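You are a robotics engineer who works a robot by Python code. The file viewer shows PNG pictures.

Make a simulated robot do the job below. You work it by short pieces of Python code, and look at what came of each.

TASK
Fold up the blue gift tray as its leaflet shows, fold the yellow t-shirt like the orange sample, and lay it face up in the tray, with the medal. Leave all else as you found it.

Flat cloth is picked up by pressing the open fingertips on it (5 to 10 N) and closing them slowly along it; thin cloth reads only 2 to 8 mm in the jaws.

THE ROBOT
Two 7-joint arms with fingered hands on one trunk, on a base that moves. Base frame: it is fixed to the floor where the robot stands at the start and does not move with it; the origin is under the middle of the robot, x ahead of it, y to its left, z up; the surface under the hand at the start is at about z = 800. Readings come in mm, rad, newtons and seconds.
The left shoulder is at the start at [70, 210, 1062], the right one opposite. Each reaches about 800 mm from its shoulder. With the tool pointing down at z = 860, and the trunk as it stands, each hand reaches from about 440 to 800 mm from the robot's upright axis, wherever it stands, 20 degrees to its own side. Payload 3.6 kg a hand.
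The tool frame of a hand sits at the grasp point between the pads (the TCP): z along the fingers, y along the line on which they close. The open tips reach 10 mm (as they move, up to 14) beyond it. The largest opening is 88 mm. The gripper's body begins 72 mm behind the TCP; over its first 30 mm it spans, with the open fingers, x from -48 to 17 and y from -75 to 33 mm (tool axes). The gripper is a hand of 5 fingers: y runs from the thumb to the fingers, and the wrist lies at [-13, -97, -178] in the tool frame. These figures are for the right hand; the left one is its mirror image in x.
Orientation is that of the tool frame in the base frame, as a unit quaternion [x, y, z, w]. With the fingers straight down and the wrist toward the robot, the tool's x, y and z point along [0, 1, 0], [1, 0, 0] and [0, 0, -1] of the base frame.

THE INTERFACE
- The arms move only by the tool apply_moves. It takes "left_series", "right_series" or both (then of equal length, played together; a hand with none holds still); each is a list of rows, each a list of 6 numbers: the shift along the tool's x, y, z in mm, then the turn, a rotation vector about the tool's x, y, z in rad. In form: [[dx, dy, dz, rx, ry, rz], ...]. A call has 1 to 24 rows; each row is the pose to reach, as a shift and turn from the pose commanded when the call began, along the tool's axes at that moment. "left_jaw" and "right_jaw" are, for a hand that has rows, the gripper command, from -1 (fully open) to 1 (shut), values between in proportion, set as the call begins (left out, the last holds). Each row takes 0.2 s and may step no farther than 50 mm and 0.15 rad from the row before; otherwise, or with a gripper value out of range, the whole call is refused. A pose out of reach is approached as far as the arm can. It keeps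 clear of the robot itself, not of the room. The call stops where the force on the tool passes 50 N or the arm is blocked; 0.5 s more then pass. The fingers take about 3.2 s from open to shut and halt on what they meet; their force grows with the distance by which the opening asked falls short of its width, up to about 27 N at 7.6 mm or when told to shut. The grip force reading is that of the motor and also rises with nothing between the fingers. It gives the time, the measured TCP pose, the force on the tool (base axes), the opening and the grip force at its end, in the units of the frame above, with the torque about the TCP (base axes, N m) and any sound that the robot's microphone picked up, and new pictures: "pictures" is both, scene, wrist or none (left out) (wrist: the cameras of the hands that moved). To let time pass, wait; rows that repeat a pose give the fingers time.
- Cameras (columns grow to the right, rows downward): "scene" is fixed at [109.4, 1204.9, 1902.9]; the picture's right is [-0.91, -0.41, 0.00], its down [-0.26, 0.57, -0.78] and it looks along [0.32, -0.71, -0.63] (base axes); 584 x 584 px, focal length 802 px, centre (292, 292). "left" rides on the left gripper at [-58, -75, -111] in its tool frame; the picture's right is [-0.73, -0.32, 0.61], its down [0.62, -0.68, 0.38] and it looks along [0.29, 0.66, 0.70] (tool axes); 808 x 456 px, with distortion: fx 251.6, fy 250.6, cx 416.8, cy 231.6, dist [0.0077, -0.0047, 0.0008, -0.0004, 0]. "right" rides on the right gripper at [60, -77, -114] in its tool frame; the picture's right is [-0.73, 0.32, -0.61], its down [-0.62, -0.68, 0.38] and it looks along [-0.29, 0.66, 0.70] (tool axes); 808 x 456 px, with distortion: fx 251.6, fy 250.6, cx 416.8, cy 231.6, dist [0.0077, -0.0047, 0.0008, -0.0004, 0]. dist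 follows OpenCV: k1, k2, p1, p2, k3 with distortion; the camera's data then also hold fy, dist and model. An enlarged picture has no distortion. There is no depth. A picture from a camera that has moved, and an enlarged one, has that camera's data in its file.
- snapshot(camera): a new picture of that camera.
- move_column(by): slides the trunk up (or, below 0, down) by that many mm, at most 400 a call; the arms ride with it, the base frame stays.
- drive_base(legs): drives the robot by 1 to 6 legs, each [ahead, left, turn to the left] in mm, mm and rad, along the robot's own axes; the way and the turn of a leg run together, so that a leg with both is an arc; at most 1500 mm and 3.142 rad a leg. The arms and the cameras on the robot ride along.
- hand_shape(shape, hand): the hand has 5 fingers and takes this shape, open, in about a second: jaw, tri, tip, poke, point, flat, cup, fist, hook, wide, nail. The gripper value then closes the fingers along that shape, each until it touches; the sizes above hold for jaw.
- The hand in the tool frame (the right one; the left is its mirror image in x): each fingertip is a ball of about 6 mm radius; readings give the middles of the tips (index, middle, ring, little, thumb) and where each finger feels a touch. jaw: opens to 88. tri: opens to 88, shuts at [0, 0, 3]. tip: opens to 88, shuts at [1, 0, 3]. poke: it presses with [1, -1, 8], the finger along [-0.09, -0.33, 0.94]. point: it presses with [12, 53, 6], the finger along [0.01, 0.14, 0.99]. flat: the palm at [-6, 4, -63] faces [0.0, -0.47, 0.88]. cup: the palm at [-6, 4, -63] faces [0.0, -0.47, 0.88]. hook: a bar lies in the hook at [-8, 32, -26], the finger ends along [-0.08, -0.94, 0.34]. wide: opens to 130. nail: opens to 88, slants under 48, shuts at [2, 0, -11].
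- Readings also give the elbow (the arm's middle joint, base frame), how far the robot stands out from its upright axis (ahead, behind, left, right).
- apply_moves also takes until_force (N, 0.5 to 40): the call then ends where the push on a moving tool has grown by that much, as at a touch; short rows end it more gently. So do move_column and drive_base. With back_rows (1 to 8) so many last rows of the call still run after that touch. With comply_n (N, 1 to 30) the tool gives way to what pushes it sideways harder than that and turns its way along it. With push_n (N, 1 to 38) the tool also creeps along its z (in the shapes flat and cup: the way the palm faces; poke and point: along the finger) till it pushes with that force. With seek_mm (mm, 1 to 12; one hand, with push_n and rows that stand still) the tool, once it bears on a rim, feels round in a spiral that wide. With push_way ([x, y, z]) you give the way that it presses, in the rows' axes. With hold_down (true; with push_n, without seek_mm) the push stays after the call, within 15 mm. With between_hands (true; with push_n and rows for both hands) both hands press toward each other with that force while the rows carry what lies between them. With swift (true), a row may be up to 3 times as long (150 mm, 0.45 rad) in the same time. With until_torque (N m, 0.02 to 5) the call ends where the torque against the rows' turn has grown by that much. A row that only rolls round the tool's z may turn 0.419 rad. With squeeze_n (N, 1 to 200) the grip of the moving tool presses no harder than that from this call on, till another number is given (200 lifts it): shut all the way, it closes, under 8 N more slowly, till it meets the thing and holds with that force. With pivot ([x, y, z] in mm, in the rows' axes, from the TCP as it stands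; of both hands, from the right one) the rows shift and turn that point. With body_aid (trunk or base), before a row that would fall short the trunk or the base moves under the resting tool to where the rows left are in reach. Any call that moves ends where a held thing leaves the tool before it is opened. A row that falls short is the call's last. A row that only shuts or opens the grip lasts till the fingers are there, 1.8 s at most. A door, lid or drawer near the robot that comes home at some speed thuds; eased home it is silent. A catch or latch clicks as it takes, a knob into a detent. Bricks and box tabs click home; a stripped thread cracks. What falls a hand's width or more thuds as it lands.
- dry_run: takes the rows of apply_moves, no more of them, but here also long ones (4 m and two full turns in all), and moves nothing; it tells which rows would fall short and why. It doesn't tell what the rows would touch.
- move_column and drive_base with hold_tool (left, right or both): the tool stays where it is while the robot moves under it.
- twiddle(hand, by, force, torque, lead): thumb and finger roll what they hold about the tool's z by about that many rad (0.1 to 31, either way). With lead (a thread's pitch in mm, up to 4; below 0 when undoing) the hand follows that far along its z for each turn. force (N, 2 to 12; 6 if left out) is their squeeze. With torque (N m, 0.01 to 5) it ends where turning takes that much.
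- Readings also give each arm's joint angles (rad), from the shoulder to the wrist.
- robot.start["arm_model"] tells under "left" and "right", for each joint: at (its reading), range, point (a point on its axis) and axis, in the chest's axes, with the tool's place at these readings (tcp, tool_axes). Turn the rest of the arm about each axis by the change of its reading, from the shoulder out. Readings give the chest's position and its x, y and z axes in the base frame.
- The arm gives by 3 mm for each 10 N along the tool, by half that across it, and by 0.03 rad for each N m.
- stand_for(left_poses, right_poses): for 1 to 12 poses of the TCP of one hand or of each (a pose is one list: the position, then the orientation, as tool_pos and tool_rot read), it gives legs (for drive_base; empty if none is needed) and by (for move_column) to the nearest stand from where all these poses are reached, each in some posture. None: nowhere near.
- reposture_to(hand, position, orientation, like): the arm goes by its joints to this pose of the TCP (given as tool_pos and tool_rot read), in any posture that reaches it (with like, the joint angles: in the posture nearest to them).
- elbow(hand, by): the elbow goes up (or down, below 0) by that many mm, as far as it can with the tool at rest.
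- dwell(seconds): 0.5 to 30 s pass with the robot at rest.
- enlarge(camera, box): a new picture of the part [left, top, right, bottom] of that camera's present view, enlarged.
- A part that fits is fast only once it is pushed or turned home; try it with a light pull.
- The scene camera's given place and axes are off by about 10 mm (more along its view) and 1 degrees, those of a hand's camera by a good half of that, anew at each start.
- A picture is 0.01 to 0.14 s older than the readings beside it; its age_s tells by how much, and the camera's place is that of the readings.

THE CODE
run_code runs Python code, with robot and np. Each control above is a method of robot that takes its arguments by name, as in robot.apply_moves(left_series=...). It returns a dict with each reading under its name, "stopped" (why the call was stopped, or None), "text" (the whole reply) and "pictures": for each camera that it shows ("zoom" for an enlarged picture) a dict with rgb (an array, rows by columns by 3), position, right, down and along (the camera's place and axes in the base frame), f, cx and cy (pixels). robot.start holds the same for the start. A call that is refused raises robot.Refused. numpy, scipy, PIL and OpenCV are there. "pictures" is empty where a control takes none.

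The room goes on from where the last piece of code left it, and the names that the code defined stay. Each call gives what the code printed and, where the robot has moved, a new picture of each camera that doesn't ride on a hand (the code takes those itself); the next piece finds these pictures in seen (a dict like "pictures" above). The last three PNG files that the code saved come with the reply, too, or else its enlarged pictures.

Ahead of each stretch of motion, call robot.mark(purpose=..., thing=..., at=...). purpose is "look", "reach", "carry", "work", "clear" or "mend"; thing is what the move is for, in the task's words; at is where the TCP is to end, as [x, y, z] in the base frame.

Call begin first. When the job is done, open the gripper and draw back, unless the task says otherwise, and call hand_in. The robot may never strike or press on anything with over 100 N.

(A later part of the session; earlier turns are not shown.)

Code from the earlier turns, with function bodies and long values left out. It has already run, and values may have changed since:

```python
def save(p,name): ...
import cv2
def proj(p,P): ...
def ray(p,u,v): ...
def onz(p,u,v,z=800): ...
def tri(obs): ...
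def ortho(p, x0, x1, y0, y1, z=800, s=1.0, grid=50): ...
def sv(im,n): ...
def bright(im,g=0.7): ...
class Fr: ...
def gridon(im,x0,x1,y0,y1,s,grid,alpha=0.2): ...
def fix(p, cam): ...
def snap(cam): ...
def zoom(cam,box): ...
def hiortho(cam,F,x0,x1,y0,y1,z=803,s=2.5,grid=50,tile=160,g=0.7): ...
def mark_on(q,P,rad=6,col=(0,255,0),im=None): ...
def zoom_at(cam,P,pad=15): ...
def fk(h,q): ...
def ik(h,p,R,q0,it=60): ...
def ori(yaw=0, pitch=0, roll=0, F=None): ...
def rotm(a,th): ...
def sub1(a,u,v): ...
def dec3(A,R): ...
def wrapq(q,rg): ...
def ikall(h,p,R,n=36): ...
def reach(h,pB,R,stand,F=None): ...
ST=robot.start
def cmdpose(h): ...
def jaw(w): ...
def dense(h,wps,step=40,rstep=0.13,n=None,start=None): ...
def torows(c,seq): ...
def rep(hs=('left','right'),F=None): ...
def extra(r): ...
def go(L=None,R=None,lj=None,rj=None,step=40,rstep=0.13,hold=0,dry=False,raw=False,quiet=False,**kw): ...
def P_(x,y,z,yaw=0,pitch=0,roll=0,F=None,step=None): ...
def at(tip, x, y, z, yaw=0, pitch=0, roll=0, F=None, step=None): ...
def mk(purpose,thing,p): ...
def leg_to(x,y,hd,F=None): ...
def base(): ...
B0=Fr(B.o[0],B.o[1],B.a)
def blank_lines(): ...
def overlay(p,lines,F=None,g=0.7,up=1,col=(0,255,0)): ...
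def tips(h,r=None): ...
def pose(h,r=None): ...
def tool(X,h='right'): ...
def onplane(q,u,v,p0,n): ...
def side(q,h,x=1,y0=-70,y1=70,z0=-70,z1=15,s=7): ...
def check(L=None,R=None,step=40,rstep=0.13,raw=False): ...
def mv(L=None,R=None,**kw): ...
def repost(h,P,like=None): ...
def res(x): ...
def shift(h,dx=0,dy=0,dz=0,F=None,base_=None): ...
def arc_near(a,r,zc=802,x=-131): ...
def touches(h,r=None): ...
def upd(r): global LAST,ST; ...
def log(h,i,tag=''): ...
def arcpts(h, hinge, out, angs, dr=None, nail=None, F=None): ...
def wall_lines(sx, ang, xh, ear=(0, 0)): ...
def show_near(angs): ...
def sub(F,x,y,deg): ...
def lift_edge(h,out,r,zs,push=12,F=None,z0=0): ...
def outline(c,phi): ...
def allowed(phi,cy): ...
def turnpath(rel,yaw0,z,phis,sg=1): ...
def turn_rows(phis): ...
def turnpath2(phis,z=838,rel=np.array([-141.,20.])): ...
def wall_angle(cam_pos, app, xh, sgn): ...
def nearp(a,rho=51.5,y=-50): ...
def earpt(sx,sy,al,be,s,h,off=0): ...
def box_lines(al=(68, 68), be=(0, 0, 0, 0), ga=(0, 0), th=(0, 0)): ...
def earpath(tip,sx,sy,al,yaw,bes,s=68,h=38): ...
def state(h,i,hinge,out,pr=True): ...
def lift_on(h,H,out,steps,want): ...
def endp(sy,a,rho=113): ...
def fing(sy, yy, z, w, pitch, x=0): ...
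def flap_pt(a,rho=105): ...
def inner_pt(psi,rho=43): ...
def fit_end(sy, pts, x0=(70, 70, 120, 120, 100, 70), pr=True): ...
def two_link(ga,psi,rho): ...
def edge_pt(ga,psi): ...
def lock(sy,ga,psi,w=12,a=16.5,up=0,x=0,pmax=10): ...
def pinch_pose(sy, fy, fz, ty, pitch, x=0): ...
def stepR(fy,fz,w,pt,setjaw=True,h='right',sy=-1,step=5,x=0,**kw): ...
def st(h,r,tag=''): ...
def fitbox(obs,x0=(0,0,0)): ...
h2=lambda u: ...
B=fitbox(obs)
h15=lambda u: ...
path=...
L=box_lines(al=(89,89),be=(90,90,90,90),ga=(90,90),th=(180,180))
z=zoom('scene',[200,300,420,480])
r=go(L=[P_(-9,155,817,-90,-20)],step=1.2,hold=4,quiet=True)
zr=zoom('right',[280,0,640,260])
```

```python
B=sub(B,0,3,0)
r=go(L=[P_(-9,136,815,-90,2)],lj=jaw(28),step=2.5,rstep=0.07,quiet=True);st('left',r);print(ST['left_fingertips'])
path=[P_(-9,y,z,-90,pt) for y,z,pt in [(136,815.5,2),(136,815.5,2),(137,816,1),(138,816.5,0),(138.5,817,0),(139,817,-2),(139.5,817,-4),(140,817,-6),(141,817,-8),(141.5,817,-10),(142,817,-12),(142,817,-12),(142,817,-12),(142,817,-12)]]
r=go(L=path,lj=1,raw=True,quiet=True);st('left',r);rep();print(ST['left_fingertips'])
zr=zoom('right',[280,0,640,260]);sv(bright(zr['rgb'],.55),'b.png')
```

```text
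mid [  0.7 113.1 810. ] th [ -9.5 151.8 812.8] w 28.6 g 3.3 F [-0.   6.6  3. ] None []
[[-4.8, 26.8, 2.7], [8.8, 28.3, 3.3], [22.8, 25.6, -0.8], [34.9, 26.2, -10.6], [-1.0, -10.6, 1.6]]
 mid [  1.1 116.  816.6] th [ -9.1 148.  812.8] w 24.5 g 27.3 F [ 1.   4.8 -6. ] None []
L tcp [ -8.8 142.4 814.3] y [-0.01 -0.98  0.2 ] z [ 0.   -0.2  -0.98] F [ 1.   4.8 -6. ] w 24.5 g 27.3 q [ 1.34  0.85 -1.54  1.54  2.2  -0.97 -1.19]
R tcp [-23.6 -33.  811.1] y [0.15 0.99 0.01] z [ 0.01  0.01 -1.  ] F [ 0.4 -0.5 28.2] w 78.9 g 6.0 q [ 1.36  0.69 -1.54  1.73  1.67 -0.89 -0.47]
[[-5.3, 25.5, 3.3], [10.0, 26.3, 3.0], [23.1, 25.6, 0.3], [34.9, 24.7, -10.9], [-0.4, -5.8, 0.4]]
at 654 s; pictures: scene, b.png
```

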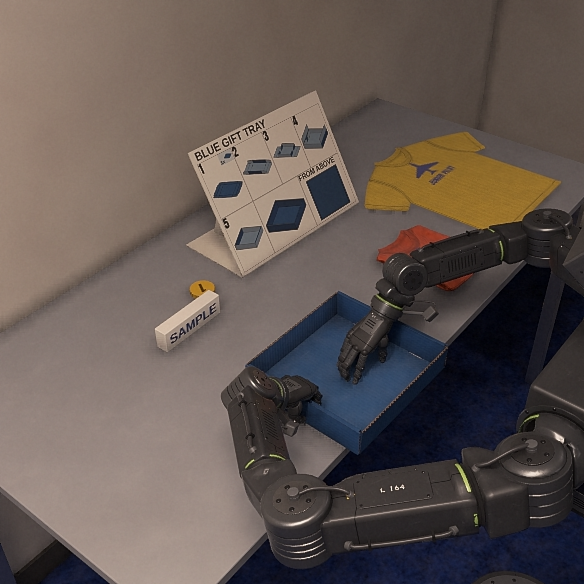

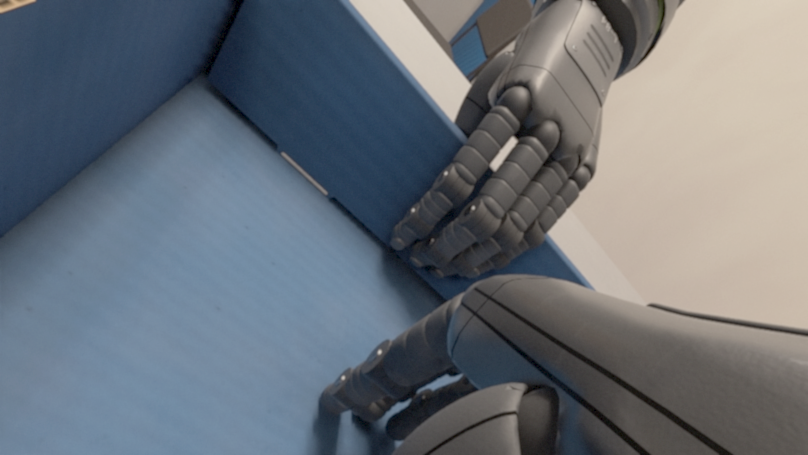

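```python
r=go(L=[P_(-9,148,816,-90,-12)],step=1.5,hold=10,quiet=True);st('left',r);rep();print(ST['left_fingertips'])
r=upd(robot.dwell(seconds=4));st('left',r);print(ST['left_fingertips'])
zr=zoom('right',[280,0,640,260]);sv(bright(zr['rgb'],.55),'b.png')
```

```text
mid [ -0.3 119.6 816.3] th [ -8.8 148.1 813.4] w 21.4 g 26.9 F [ 0.8 -1.8 -9.3] None []
L tcp [ -8.9 145.3 814.4] y [-0.01 -0.98  0.21] z [-0.   -0.21 -0.98] F [ 0.8 -1.8 -9.3] w 21.4 g 26.9 q [ 1.33  0.86 -1.53  1.54  2.22 -0.98 -1.22]
R tcp [-23.6 -33.4 811.1] y [0.15 0.99 0.01] z [ 0.    0.01 -1.  ] F [ 0.8  0.2 28.5] w 78.5 g 4.3 q [ 1.36  0.69 -1.54  1.73  1.66 -0.89 -0.46]
[[-3.7, 24.1, 2.8], [8.7, 25.5, 3.6], [23.9, 24.6, -0.8], [36.2, 24.5, -10.3], [0.1, -3.0, 0.4]]
 mid [  1.1 123.6 816.7] th [ -8.4 147.8 813.3] w 19.0 g 27.4 F [ 0.1 -0.9 -9.5] None []
[[-5.3, 22.3, 2.8], [9.8, 22.2, 2.6], [22.9, 22.7, 0.5], [34.9, 23.0, -10.3], [0.2, -2.1, 0.8]]
at 661 s; pictures: scene, b.png
```

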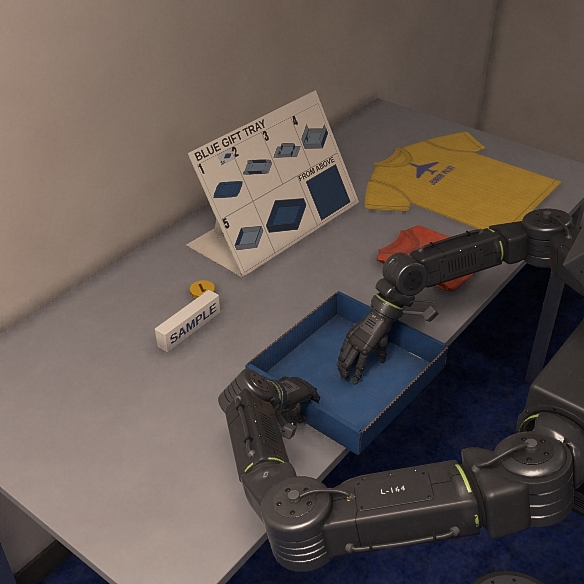

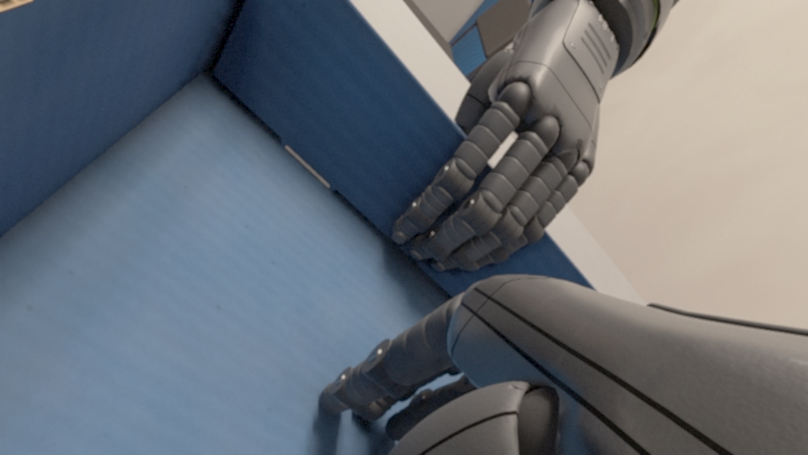

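```python
for i in range(4):
    r=upd(robot.dwell(seconds=3));st('left',r)
    if ST['left_grip_width']<12.5: break
rep();print(ST['left_fingertips'])
zr=zoom('right',[280,0,640,260]);sv(bright(zr['rgb'],.55),'b.png')
```

```text
mid [  1.1 123.7 816.8] th [ -9.6 147.7 812.1] w 18.4 g 26.9 F [ 0.6 -0.6 -9.1] None []
 mid [  1.6 123.9 815.5] th [ -9.6 147.8 812.1] w 18.4 g 27.5 F [ 0.3  0.3 -9.1] None []
 mid [  1.2 125.7 815.6] th [ -9.5 148.2 812.1] w 16.7 g 26.9 F [ 1.3  1.  -9. ] None []
 mid [  1.2 125.7 815.6] th [ -9.5 148.3 812.1] w 16.7 g 26.7 F [ 0.9  1.9 -8.8] None []
L tcp [ -8.5 146.6 814.6] y [-0.01 -0.98  0.21] z [ 0.   -0.21 -0.98] F [ 0.9  1.9 -8.8] w 16.7 g 26.7 q [ 1.33  0.86 -1.53  1.54  2.22 -0.98 -1.22]
R tcp [-23.5 -33.1 811. ] y [0.15 0.99 0.01] z [ 0.01  0.01 -1.  ] F [ 0.5 -0.2 28.1] w 78.5 g 2.6 q [ 1.36  0.69 -1.54  1.73  1.67 -0.89 -0.47]
[[-4.9, 20.3, 2.9], [9.8, 20.5, 3.4], [23.3, 21.6, 1.2], [34.4, 21.0, -9.5], [-1.0, -2.2, 2.1]]
at 673 s; pictures: scene, b.png
```

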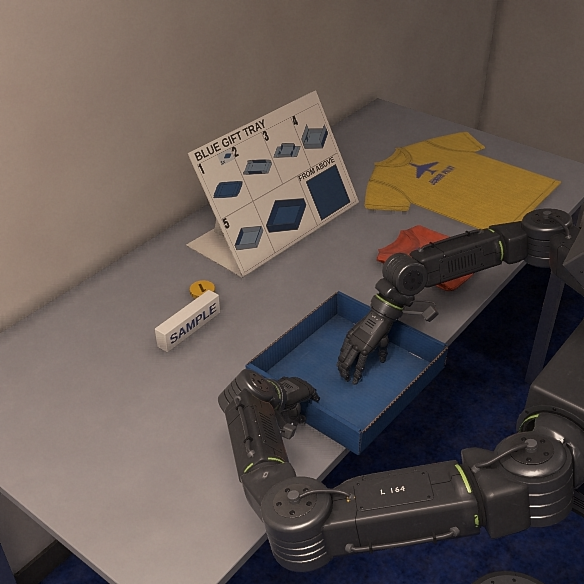

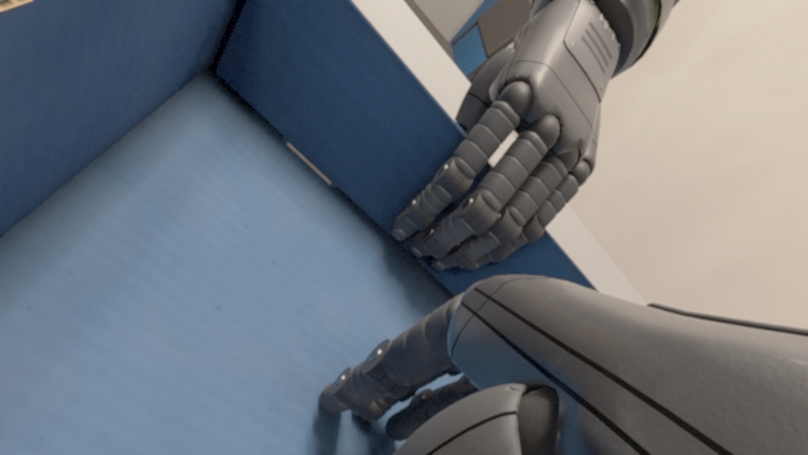

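```python
r=go(L=[P_(-9,152.5,816,-90,-15)],step=1,hold=5,quiet=True);st('left',r);rep();print(ST['left_fingertips'])
zr=zoom('right',[280,0,640,260]);sv(bright(zr['rgb'],.55),'b.png')
```

```text
mid [  0.3 127.9 815.8] th [-11.1 148.9 813.1] w 15.0 g 27.1 F [-1.3 -9.6 -2.1] None []
L tcp [ -9.8 149.3 814.2] y [-0.01 -0.97  0.25] z [ 0.   -0.25 -0.97] F [-1.3 -9.6 -2.1] w 15.0 g 27.1 q [ 1.3   0.87 -1.5   1.52  2.25 -0.98 -1.27]
R tcp [-23.7 -33.3 811.1] y [0.15 0.99 0.  ] z [ 0.  0. -1.] F [ 0.8  3.1 28.7] w 78.5 g 1.5 q [ 1.36  0.68 -1.54  1.73  1.66 -0.89 -0.46]
[[-3.8, 20.5, 3.6], [10.3, 21.1, 3.8], [23.1, 21.7, -0.3], [34.9, 22.4, -10.7], [-1.3, 0.1, 1.2]]
at 676 s; pictures: scene, b.png
```

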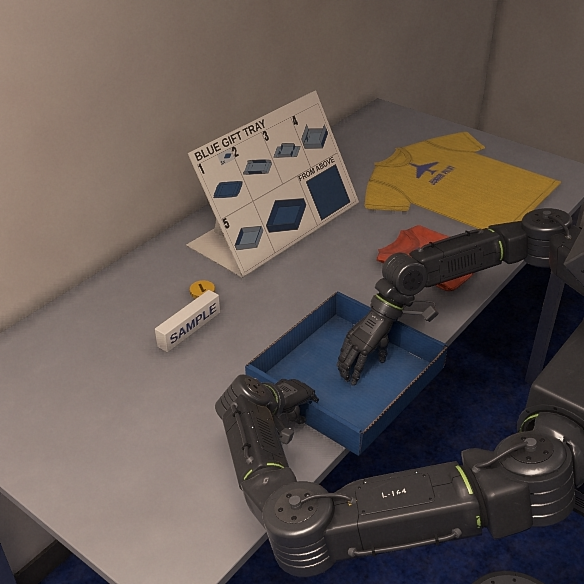

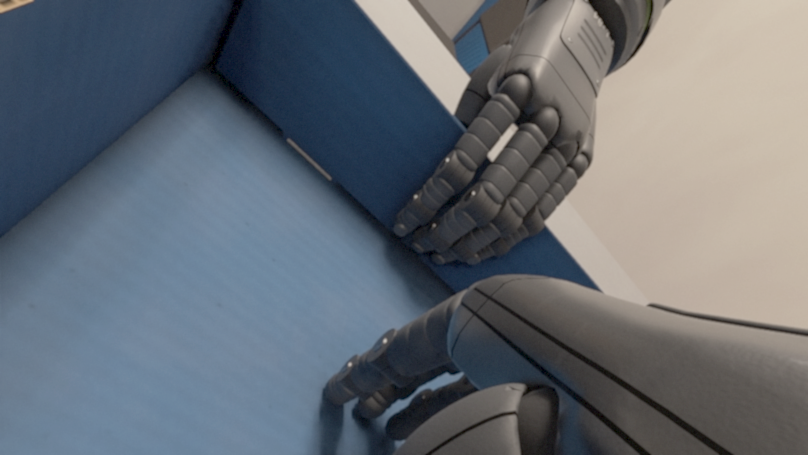

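```python
r=go(L=[P_(-9,152,819.5,-90,-15)],step=1,hold=8,quiet=True);st('left',r);rep();print(ST['left_fingertips'])
zr=zoom('right',[330,20,480,130]);sv(bright(zr['rgb'],.55),'b.png')
```

```text
mid [ -0.1 131.8 817.5] th [-10.7 151.1 813.9] w 13.9 g 27.8 F [-2.3 -7.9 -6.6] None []
L tcp [ -9.4 151.5 815. ] y [-0.01 -0.97  0.25] z [-0.   -0.25 -0.97] F [-2.3 -7.9 -6.6] w 13.9 g 27.8 q [ 1.29  0.88 -1.49  1.52  2.26 -0.99 -1.27]
R tcp [-23.4 -32.9 811.1] y [0.15 0.99 0.01] z [ 0.01  0.   -1.  ] F [ 1.5  4.2 27.9] w 80.6 g 7.7 q [ 1.36  0.69 -1.54  1.73  1.66 -0.89 -0.46]
[[-4.4, 20.1, 3.1], [9.5, 19.6, 2.5], [23.3, 20.7, -0.4], [36.1, 21.8, -11.1], [-1.3, 0.1, 1.2]]
at 679 s; pictures: scene, b.png
```

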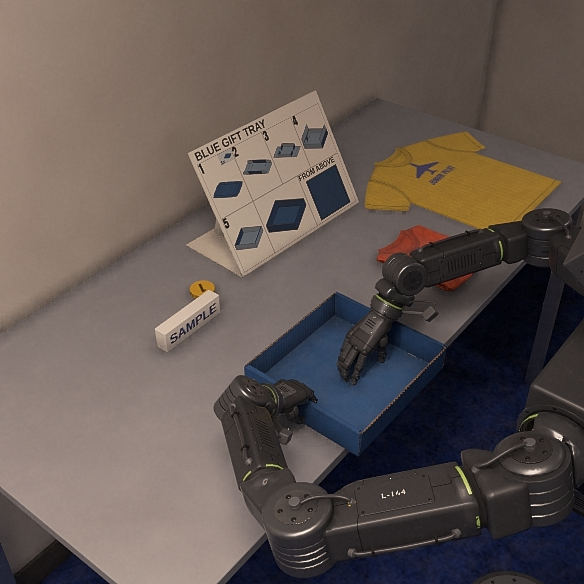

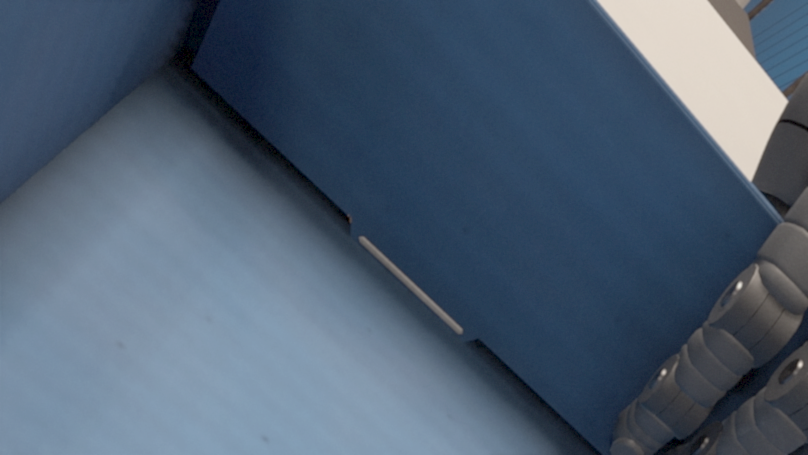

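```python
r=go(L=[P_(-9,154,820.5,-90,-15)],step=1,hold=12,quiet=True);st('left',r);rep();print(ST['left_fingertips'])
zr=zoom('right',[330,20,480,130]);sv(bright(zr['rgb'],.55),'b.png')
```

```text
mid [ -0.1 132.2 819.6] th [-10.9 153.4 816.6] w 13.3 g 27.1 F [-1.6 -6.5 -8. ] None []
L tcp [ -9.7 152.6 817.9] y [ 0.01 -0.97  0.26] z [-0.   -0.26 -0.97] F [-1.6 -6.5 -8. ] w 13.3 g 27.1 q [ 1.29  0.89 -1.49  1.53  2.26 -0.98 -1.26]
R tcp [-22.9 -33.  812.1] y [0.15 0.99 0.01] z [ 0.01  0.01 -1.  ] F [ 0.8  3.1 28. ] w 80.2 g 7.4 q [ 1.36  0.69 -1.54  1.73  1.67 -0.89 -0.46]
[[-5.8, 18.6, 3.3], [9.5, 20.2, 3.6], [23.3, 20.7, -0.4], [34.3, 21.9, -11.9], [-1.2, -1.2, 1.0]]
at 683 s; pictures: scene, b.png
```

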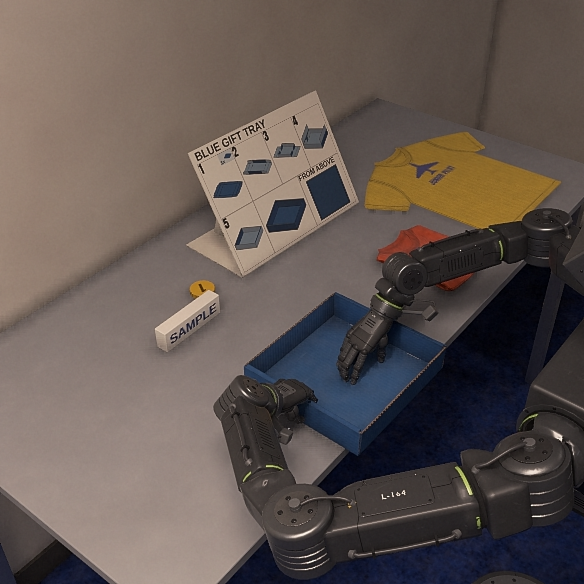

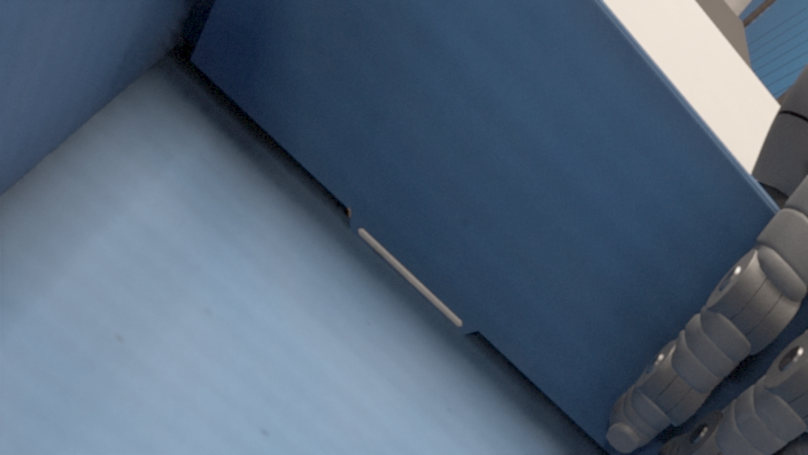

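```python
for i in range(3):
    r=upd(robot.dwell(seconds=7));st('left',r)
    if ST['left_grip_width']<11.6: break
zr=zoom('right',[330,20,480,130]);sv(bright(zr['rgb'],.55),'b.png')
```

```text
mid [ -0.4 132.3 819.4] th [-11.2 153.6 816.4] w 13.3 g 26.8 F [-2.  -6.2 -7.9] None []
 mid [ -0.2 132.6 819.5] th [-10.9 152.8 817.2] w 13.6 g 27.4 F [-2.  -5.6 -7.8] None []
 mid [ -0.5 134.1 818.9] th [-10.9 152.9 817.1] w 13.6 g 27.0 F [-1.9 -4.8 -7.6] None []
at 704 s; pictures: scene, b.png
```

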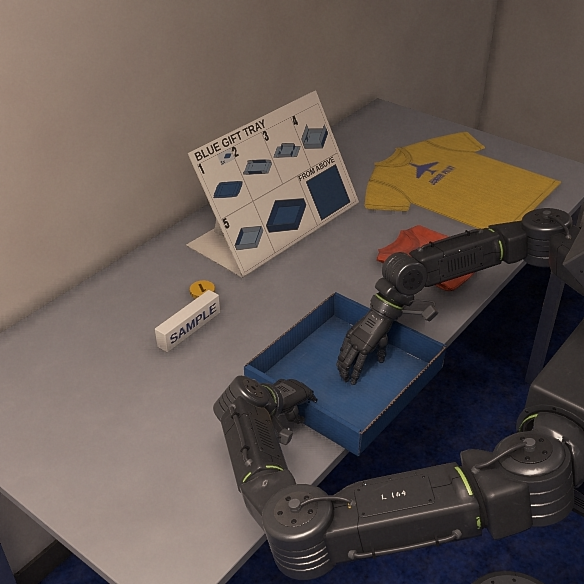

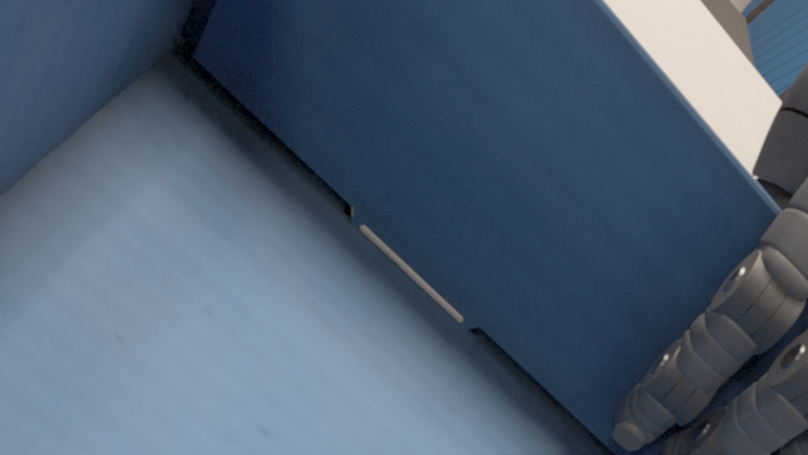

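```python
zr=zoom('right',[385,62,440,110]);sv(bright(zr['rgb'],.45),'b.png')
z=zoom('scene',[225,280,465,470])
sv(overlay(z,box_lines(al=(89,89),be=(90,90,90,90),ga=(90,90),th=(180,180)),g=.55,up=2),'a.png')
```

```text
at 704 s; pictures: b.png, a.png
```

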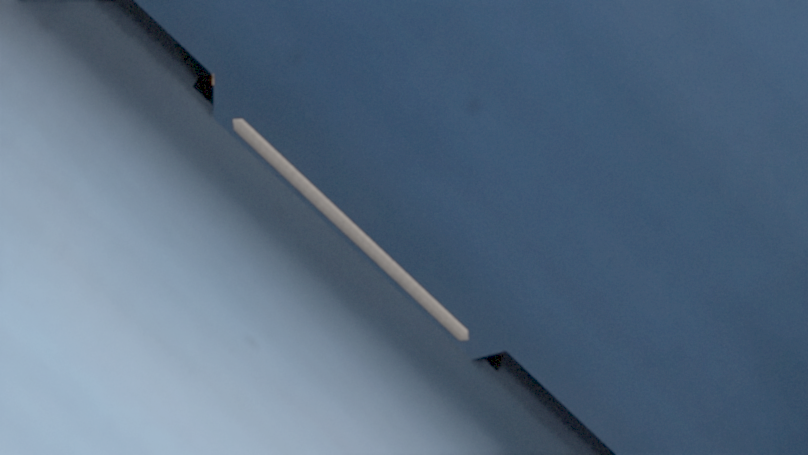

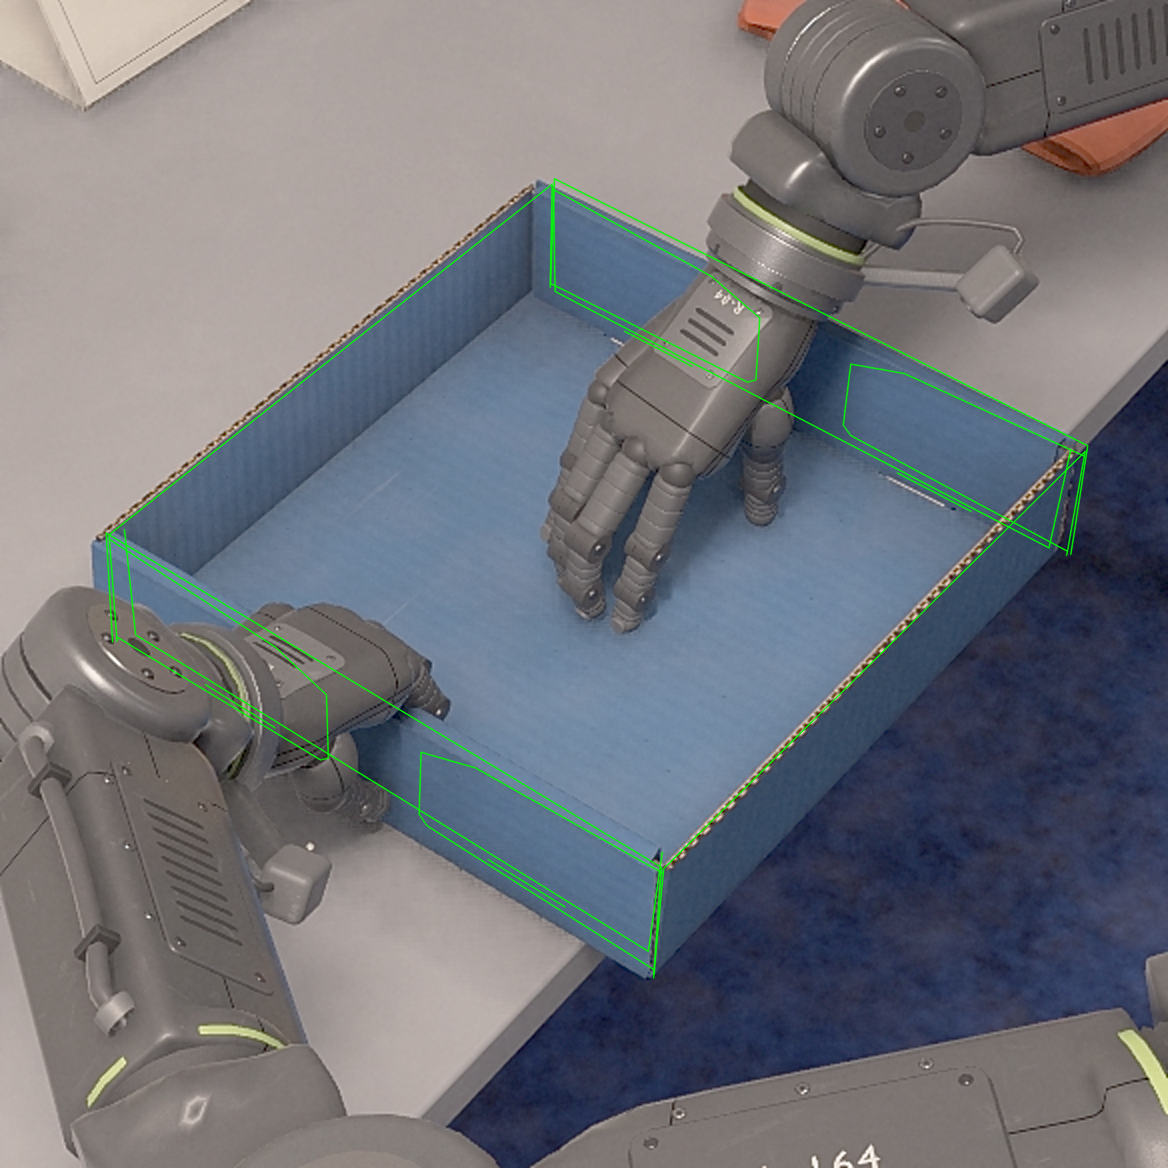

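```python
r=go(L=[P_(-9,157.5,818,-90,-21)],step=1,rstep=0.02,hold=5,quiet=True);st('left',r);rep();print(ST['left_fingertips'])
zr=zoom('right',[385,58,440,106]);sv(bright(zr['rgb'],.45),'b.png')
```

```text
mid [ -0.5 138.8 819.8] th [-10.9 157.1 816.2] w 13.3 g 27.5 F [-4.1 -9.  -3.6] None []
L tcp [ -8.9 155.9 816.7] y [-0.01 -0.94  0.34] z [-0.   -0.34 -0.94] F [-4.1 -9.  -3.6] w 13.3 g 27.5 q [ 1.25  0.89 -1.46  1.48  2.37 -1.   -1.38]
R tcp [-23.1 -32.5 811.9] y [ 0.15  0.99 -0.  ] z [ 0.01 -0.   -1.  ] F [ 2.3  6.6 26.9] w 78.5 g 1.7 q [ 1.37  0.68 -1.54  1.73  1.66 -0.9  -0.46]
[[-4.4, 17.9, 3.4], [8.6, 17.1, 2.9], [21.4, 17.6, 0.1], [33.6, 22.7, -11.2], [-2.0, -1.3, 0.1]]
at 707 s; pictures: scene, b.png
```

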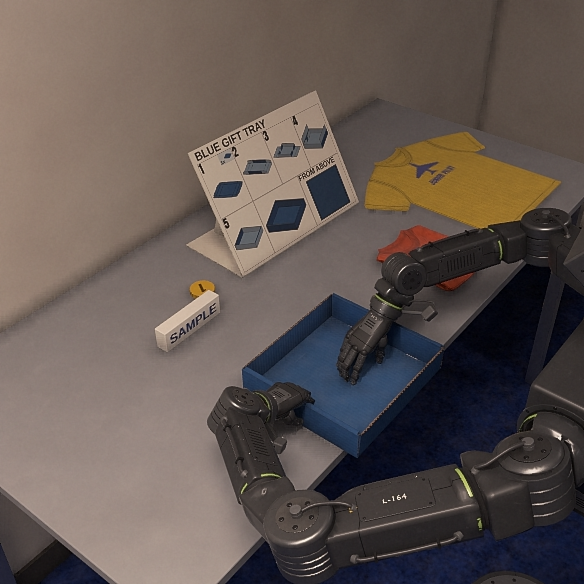

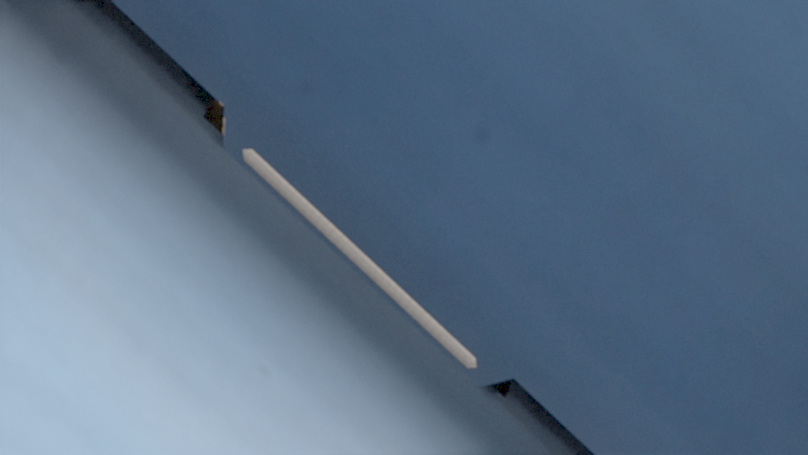

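```python
r=go(L=[P_(-9,152,813,-90,-8),P_(-9,150,811.5,-90,3)],step=1.5,rstep=0.05,hold=3,quiet=True);st('left',r);print(ST['left_fingertips'])
zr=zoom('right',[385,58,440,106]);sv(bright(zr['rgb'],.45),'a.png');rep()
```

```text
mid [  0.4 136.5 815.1] th [-10.3 154.3 817.5] w 13.6 g 26.8 F [-2.4 10.9  2.5] None []
[[-4.4, 17.9, 3.4], [8.8, 17.9, 2.1], [22.7, 18.4, 0.2], [35.6, 17.7, -9.9], [-1.5, -0.1, -0.3]]
L tcp [ -8.8 154.2 817.2] y [ 0.02 -1.   -0.  ] z [ 0.01  0.   -1.  ] F [-2.4 10.9  2.5] w 13.6 g 26.8 q [ 1.48  0.82 -1.66  1.58  2.03 -1.   -0.99]
R tcp [-23.2 -32.2 811.1] y [0.15 0.99 0.01] z [ 0.01  0.   -1.  ] F [ 2.2  1.6 28.4] w 76.2 g 0.4 q [ 1.36  0.69 -1.54  1.73  1.67 -0.89 -0.47]
at 710 s; pictures: scene, a.png
```

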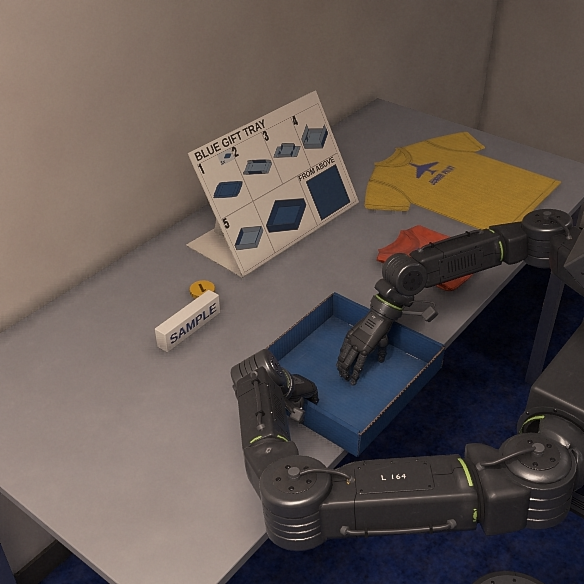

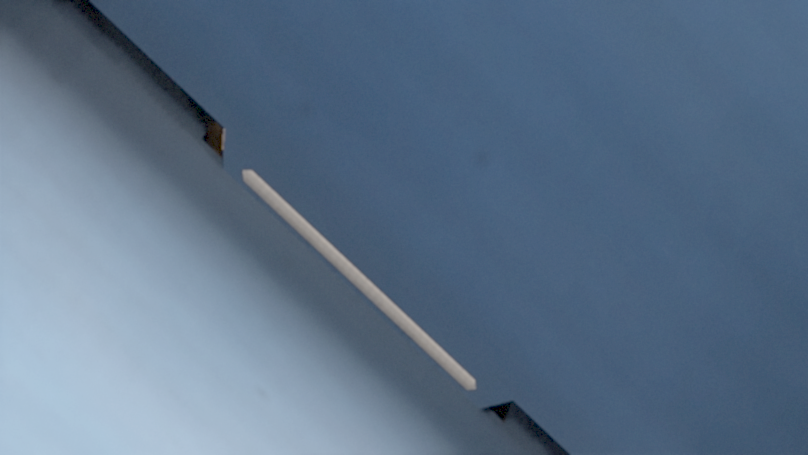

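```python
r=go(L=[P_(-9,156,815.5,-90,-4),P_(-9,160,816.5,-90,-10)],step=1.2,rstep=0.04,hold=5,quiet=True);st('left',r);print(ST['left_fingertips'])
zr=zoom('right',[385,58,440,106]);sv(bright(zr['rgb'],.45),'a.png');rep()
```

```text
mid [ -0.3 136.8 814.4] th [ -8.6 153.9 816.7] w 13.3 g 27.0 F [ 2.4 -1.1 -0.3] None []
[[-5.0, 19.5, 3.0], [9.2, 19.7, 3.6], [23.0, 18.4, -0.5], [34.5, 21.1, -11.9], [0.8, 3.3, -1.3]]
L tcp [ -9.3 156.9 814.9] y [-0.01 -0.99  0.16] z [-0.01 -0.16 -0.99] F [ 2.4 -1.1 -0.3] w 13.3 g 27.0 q [ 1.37  0.86 -1.56  1.53  2.19 -1.01 -1.19]
R tcp [-23.  -32.9 811. ] y [0.15 0.99 0.01] z [ 0.01  0.   -1.  ] F [ 1.5  2.6 28.7] w 76.2 g 0.3 q [ 1.36  0.69 -1.54  1.73  1.66 -0.89 -0.46]
at 712 s; pictures: scene, a.png
```

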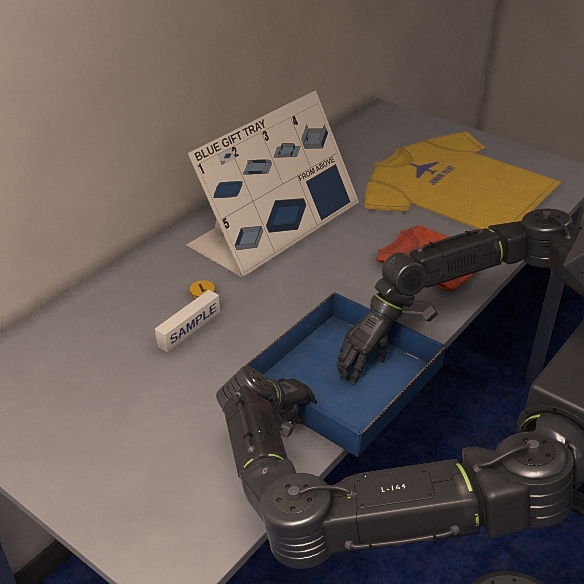

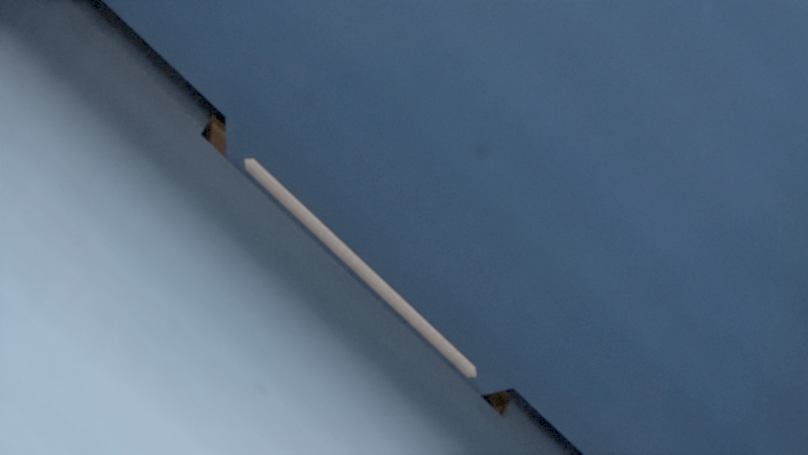

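```python
z=zoom('scene',[225,280,465,470])
sv(overlay(z,box_lines(al=(89,89),be=(90,90,90,90),ga=(90,90),th=(180,180)),g=.55,up=2),'a.png')
```

```text
at 712 s; pictures: a.png
```

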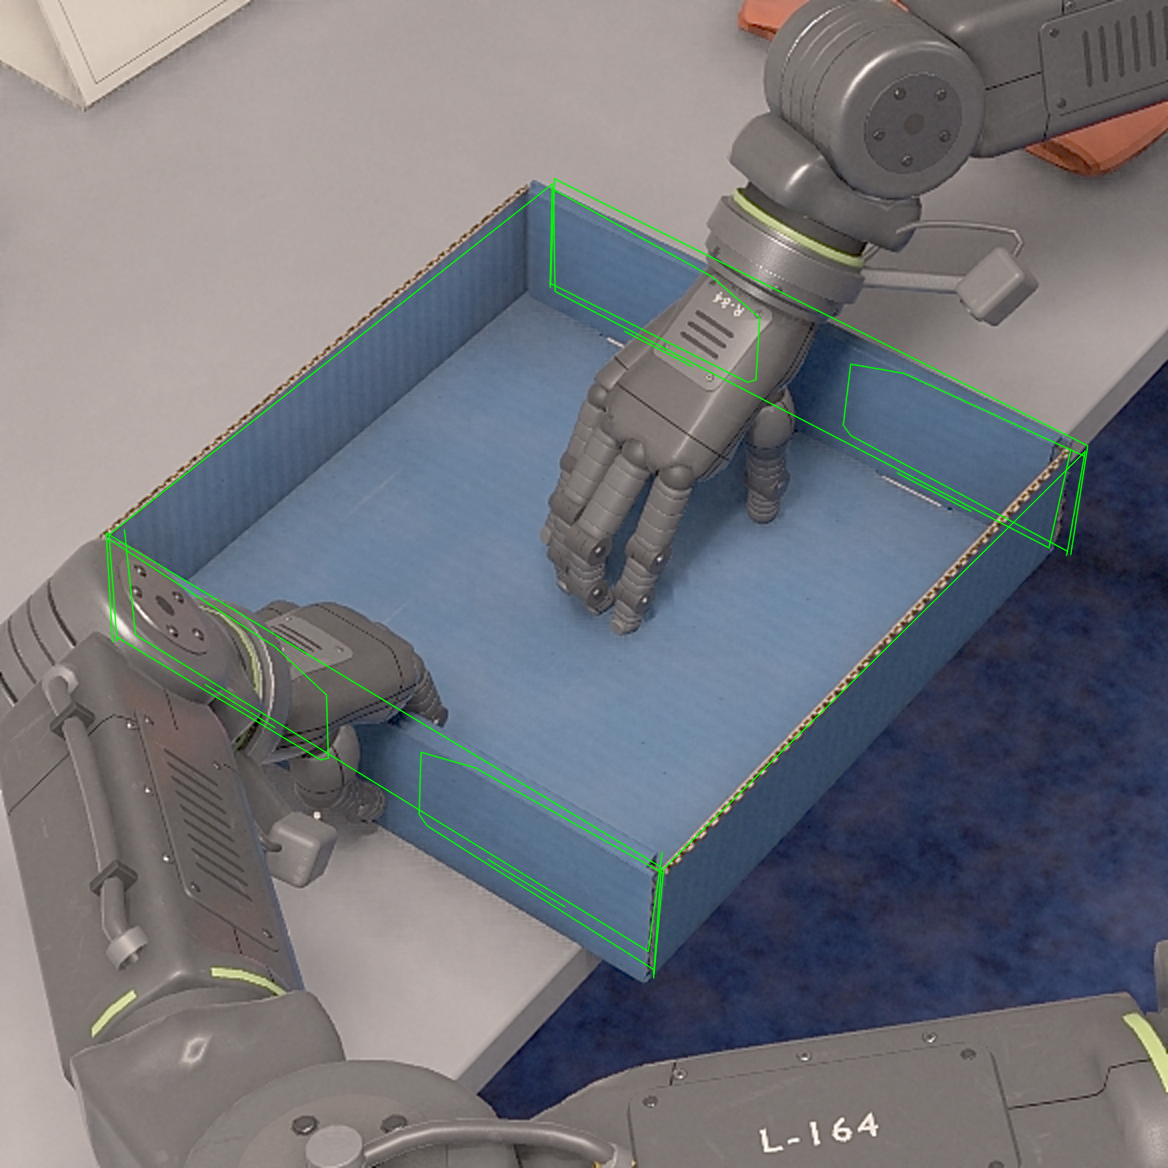

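```python
obs=[(z,(132,-139.5,858.7),h2(528),h2(188)),(z,(-132,-139.5,858.7),h2(1068),h2(455)),(z,(132,139.5,858.7),h2(97),h2(541)),(z,(-132,139.5,858.7),h2(659),h2(876))]
B=fitbox(obs);print(B0.l(B.w([0,0,0])).round(1),np.degrees(B.a-B0.a));rep()
pp=at(np.array([-2,45,2.6]),80,138.5,873,90,0)
mk('work','left end wall of the blue gift tray',pp)
print(check(R=[P_(-15,-28,850,82,0),P_(60,20,890,88,0),(pp[0]+[0,0,12],pp[1]),pp]))
mv(R=[P_(-15,-28,850,82,0),P_(60,20,895,88,0)],step=25,quiet=True)
mv(R=[(pp[0]+[0,0,12],pp[1]),pp],step=15,quiet=True);st('right',LAST);print(B.l(tips('right')).round(1),touches('right'))
z=zoom('scene',[225,310,345,430]);sv(overlay(z,box_lines(al=(89,89),be=(90,90,90,90),ga=(90,90),th=(180,180)),g=.55,up=1),'a.png')
zr=zoom('right',[250,130,480,330]);sv(overlay(zr,box_lines(al=(89,89),be=(90,90,90,90),ga=(90,90),th=(180,180)),g=.55),'b.png')
```

```text
shift [2.3 6.1 0.9] res [ 1.2  0.5  0.2 -1.3 -0.8  1.5 -0.6 -0.8]
[-114.7   51.7    0. ] -0.47554723920408115
L tcp [ -9.2 151.  814.9] y [-0.02 -0.99  0.16] z [-0.01 -0.16 -0.99] F [ 2.4 -1.1 -0.3] w 13.3 g 27.0 q [ 1.37  0.86 -1.56  1.53  2.19 -1.01 -1.19]
R tcp [-25.9 -38.6 811. ] y [0.17 0.99 0.01] z [ 0.01  0.   -1.  ] F [ 1.6  2.6 28.7] w 76.2 g 0.3 q [ 1.36  0.69 -1.54  1.73  1.66 -0.89 -0.46]
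(True, 'every row is in reach')
  > left_touch: [[-4.3, 17.7, 3.0], [9.0, 14.9, 2.7], [21.6, 13.4, -1.4], [34.6, 11.5, -11.0], [-0.8, 7.7, -1.6]]
  > right joints allow a turn about the tool's z of: [2.793, -0.873]
  > stopped in row 4 (right hand): the held thing left the tool; the commanded pose is now the measured one
STOPPED stopped in row 4 (right hand): the held thing left the tool; the commanded pose is now the measured one
 mid [ 87.3 138.1 872.2] th [ 76.9  48.1 872.9] w 78.2 g 0.0 F [ 0.7  0.4 -0.3] None []
[[ 72.4 137.7 872.2]
 [ 87.3 138.1 872.2]
 [101.4 137.5 874. ]
 [113.1 137.4 890. ]
 [ 76.9  48.1 872.9]] []
at 716 s; pictures: scene, a.png, b.png
```

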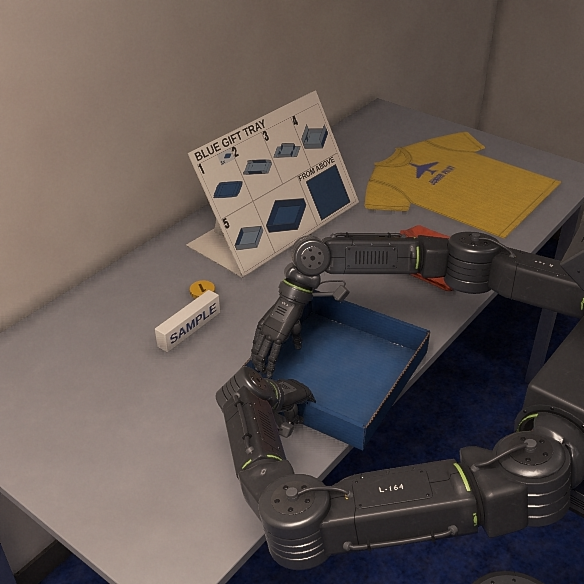

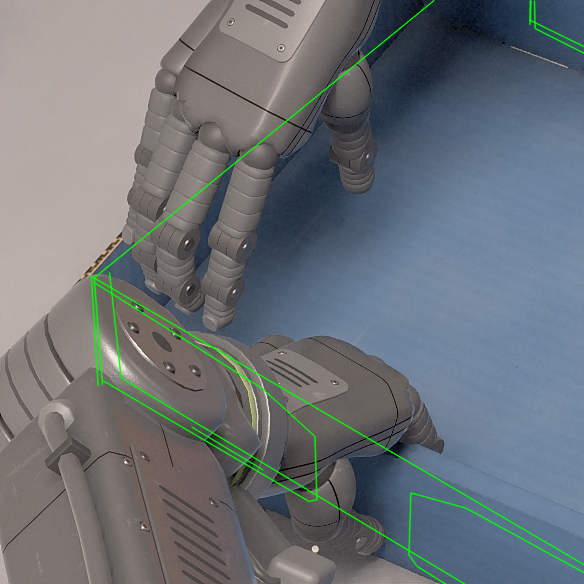

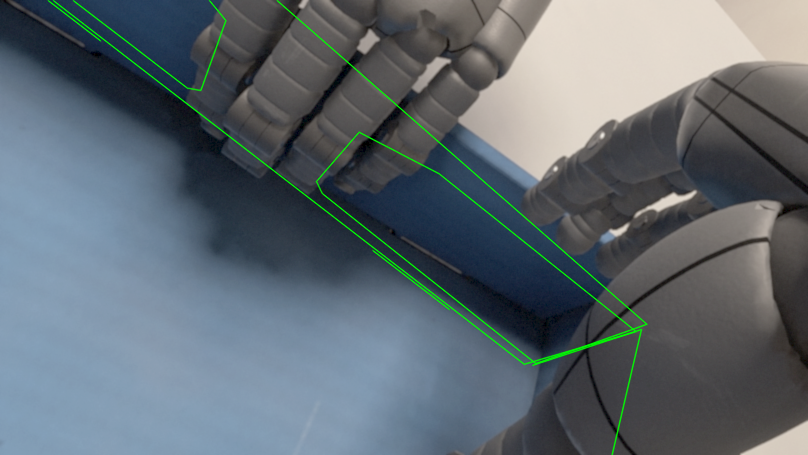

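```python
z=zoom('scene',[225,275,455,465]);sv(cv2.resize(bright(z['rgb'],.55),None,fx=2,fy=2,interpolation=cv2.INTER_CUBIC),'a.png')
zl=snap('left');sv(overlay(zl,box_lines(al=(89,89),be=(90,90,90,90),ga=(90,90),th=(180,180)),g=.6,up=1.5),'c.png');rep();print(ST['left_fingertips'])
zr=snap('right');sv(overlay(zr,box_lines(al=(89,89),be=(90,90,90,90),ga=(90,90),th=(180,180)),g=.6,up=1.5),'b.png')
```

```text
L tcp [ -8.2 151.9 814.6] y [-0.01 -0.99  0.16] z [-0.01 -0.16 -0.99] F [ 0.4  0.6 -0.5] w 13.9 g 27.6 q [ 1.37  0.87 -1.56  1.55  2.18 -1.   -1.18]
R tcp [ 77.4  93.2 875.6] y [ 0.  1. -0.] z [ 0. -0. -1.] F [ 0.7  0.4 -0.3] w 78.2 g 0.0 q [ 1.47  0.03 -1.37  0.8   1.85 -1.2  -0.89]
[[-4.3, 19.1, 3.3], [10.1, 19.1, 2.6], [22.3, 17.3, -0.6], [36.7, 18.0, -11.7], [-1.5, 4.5, -0.7]]
at 716 s; pictures: a.png, c.png, b.png
```

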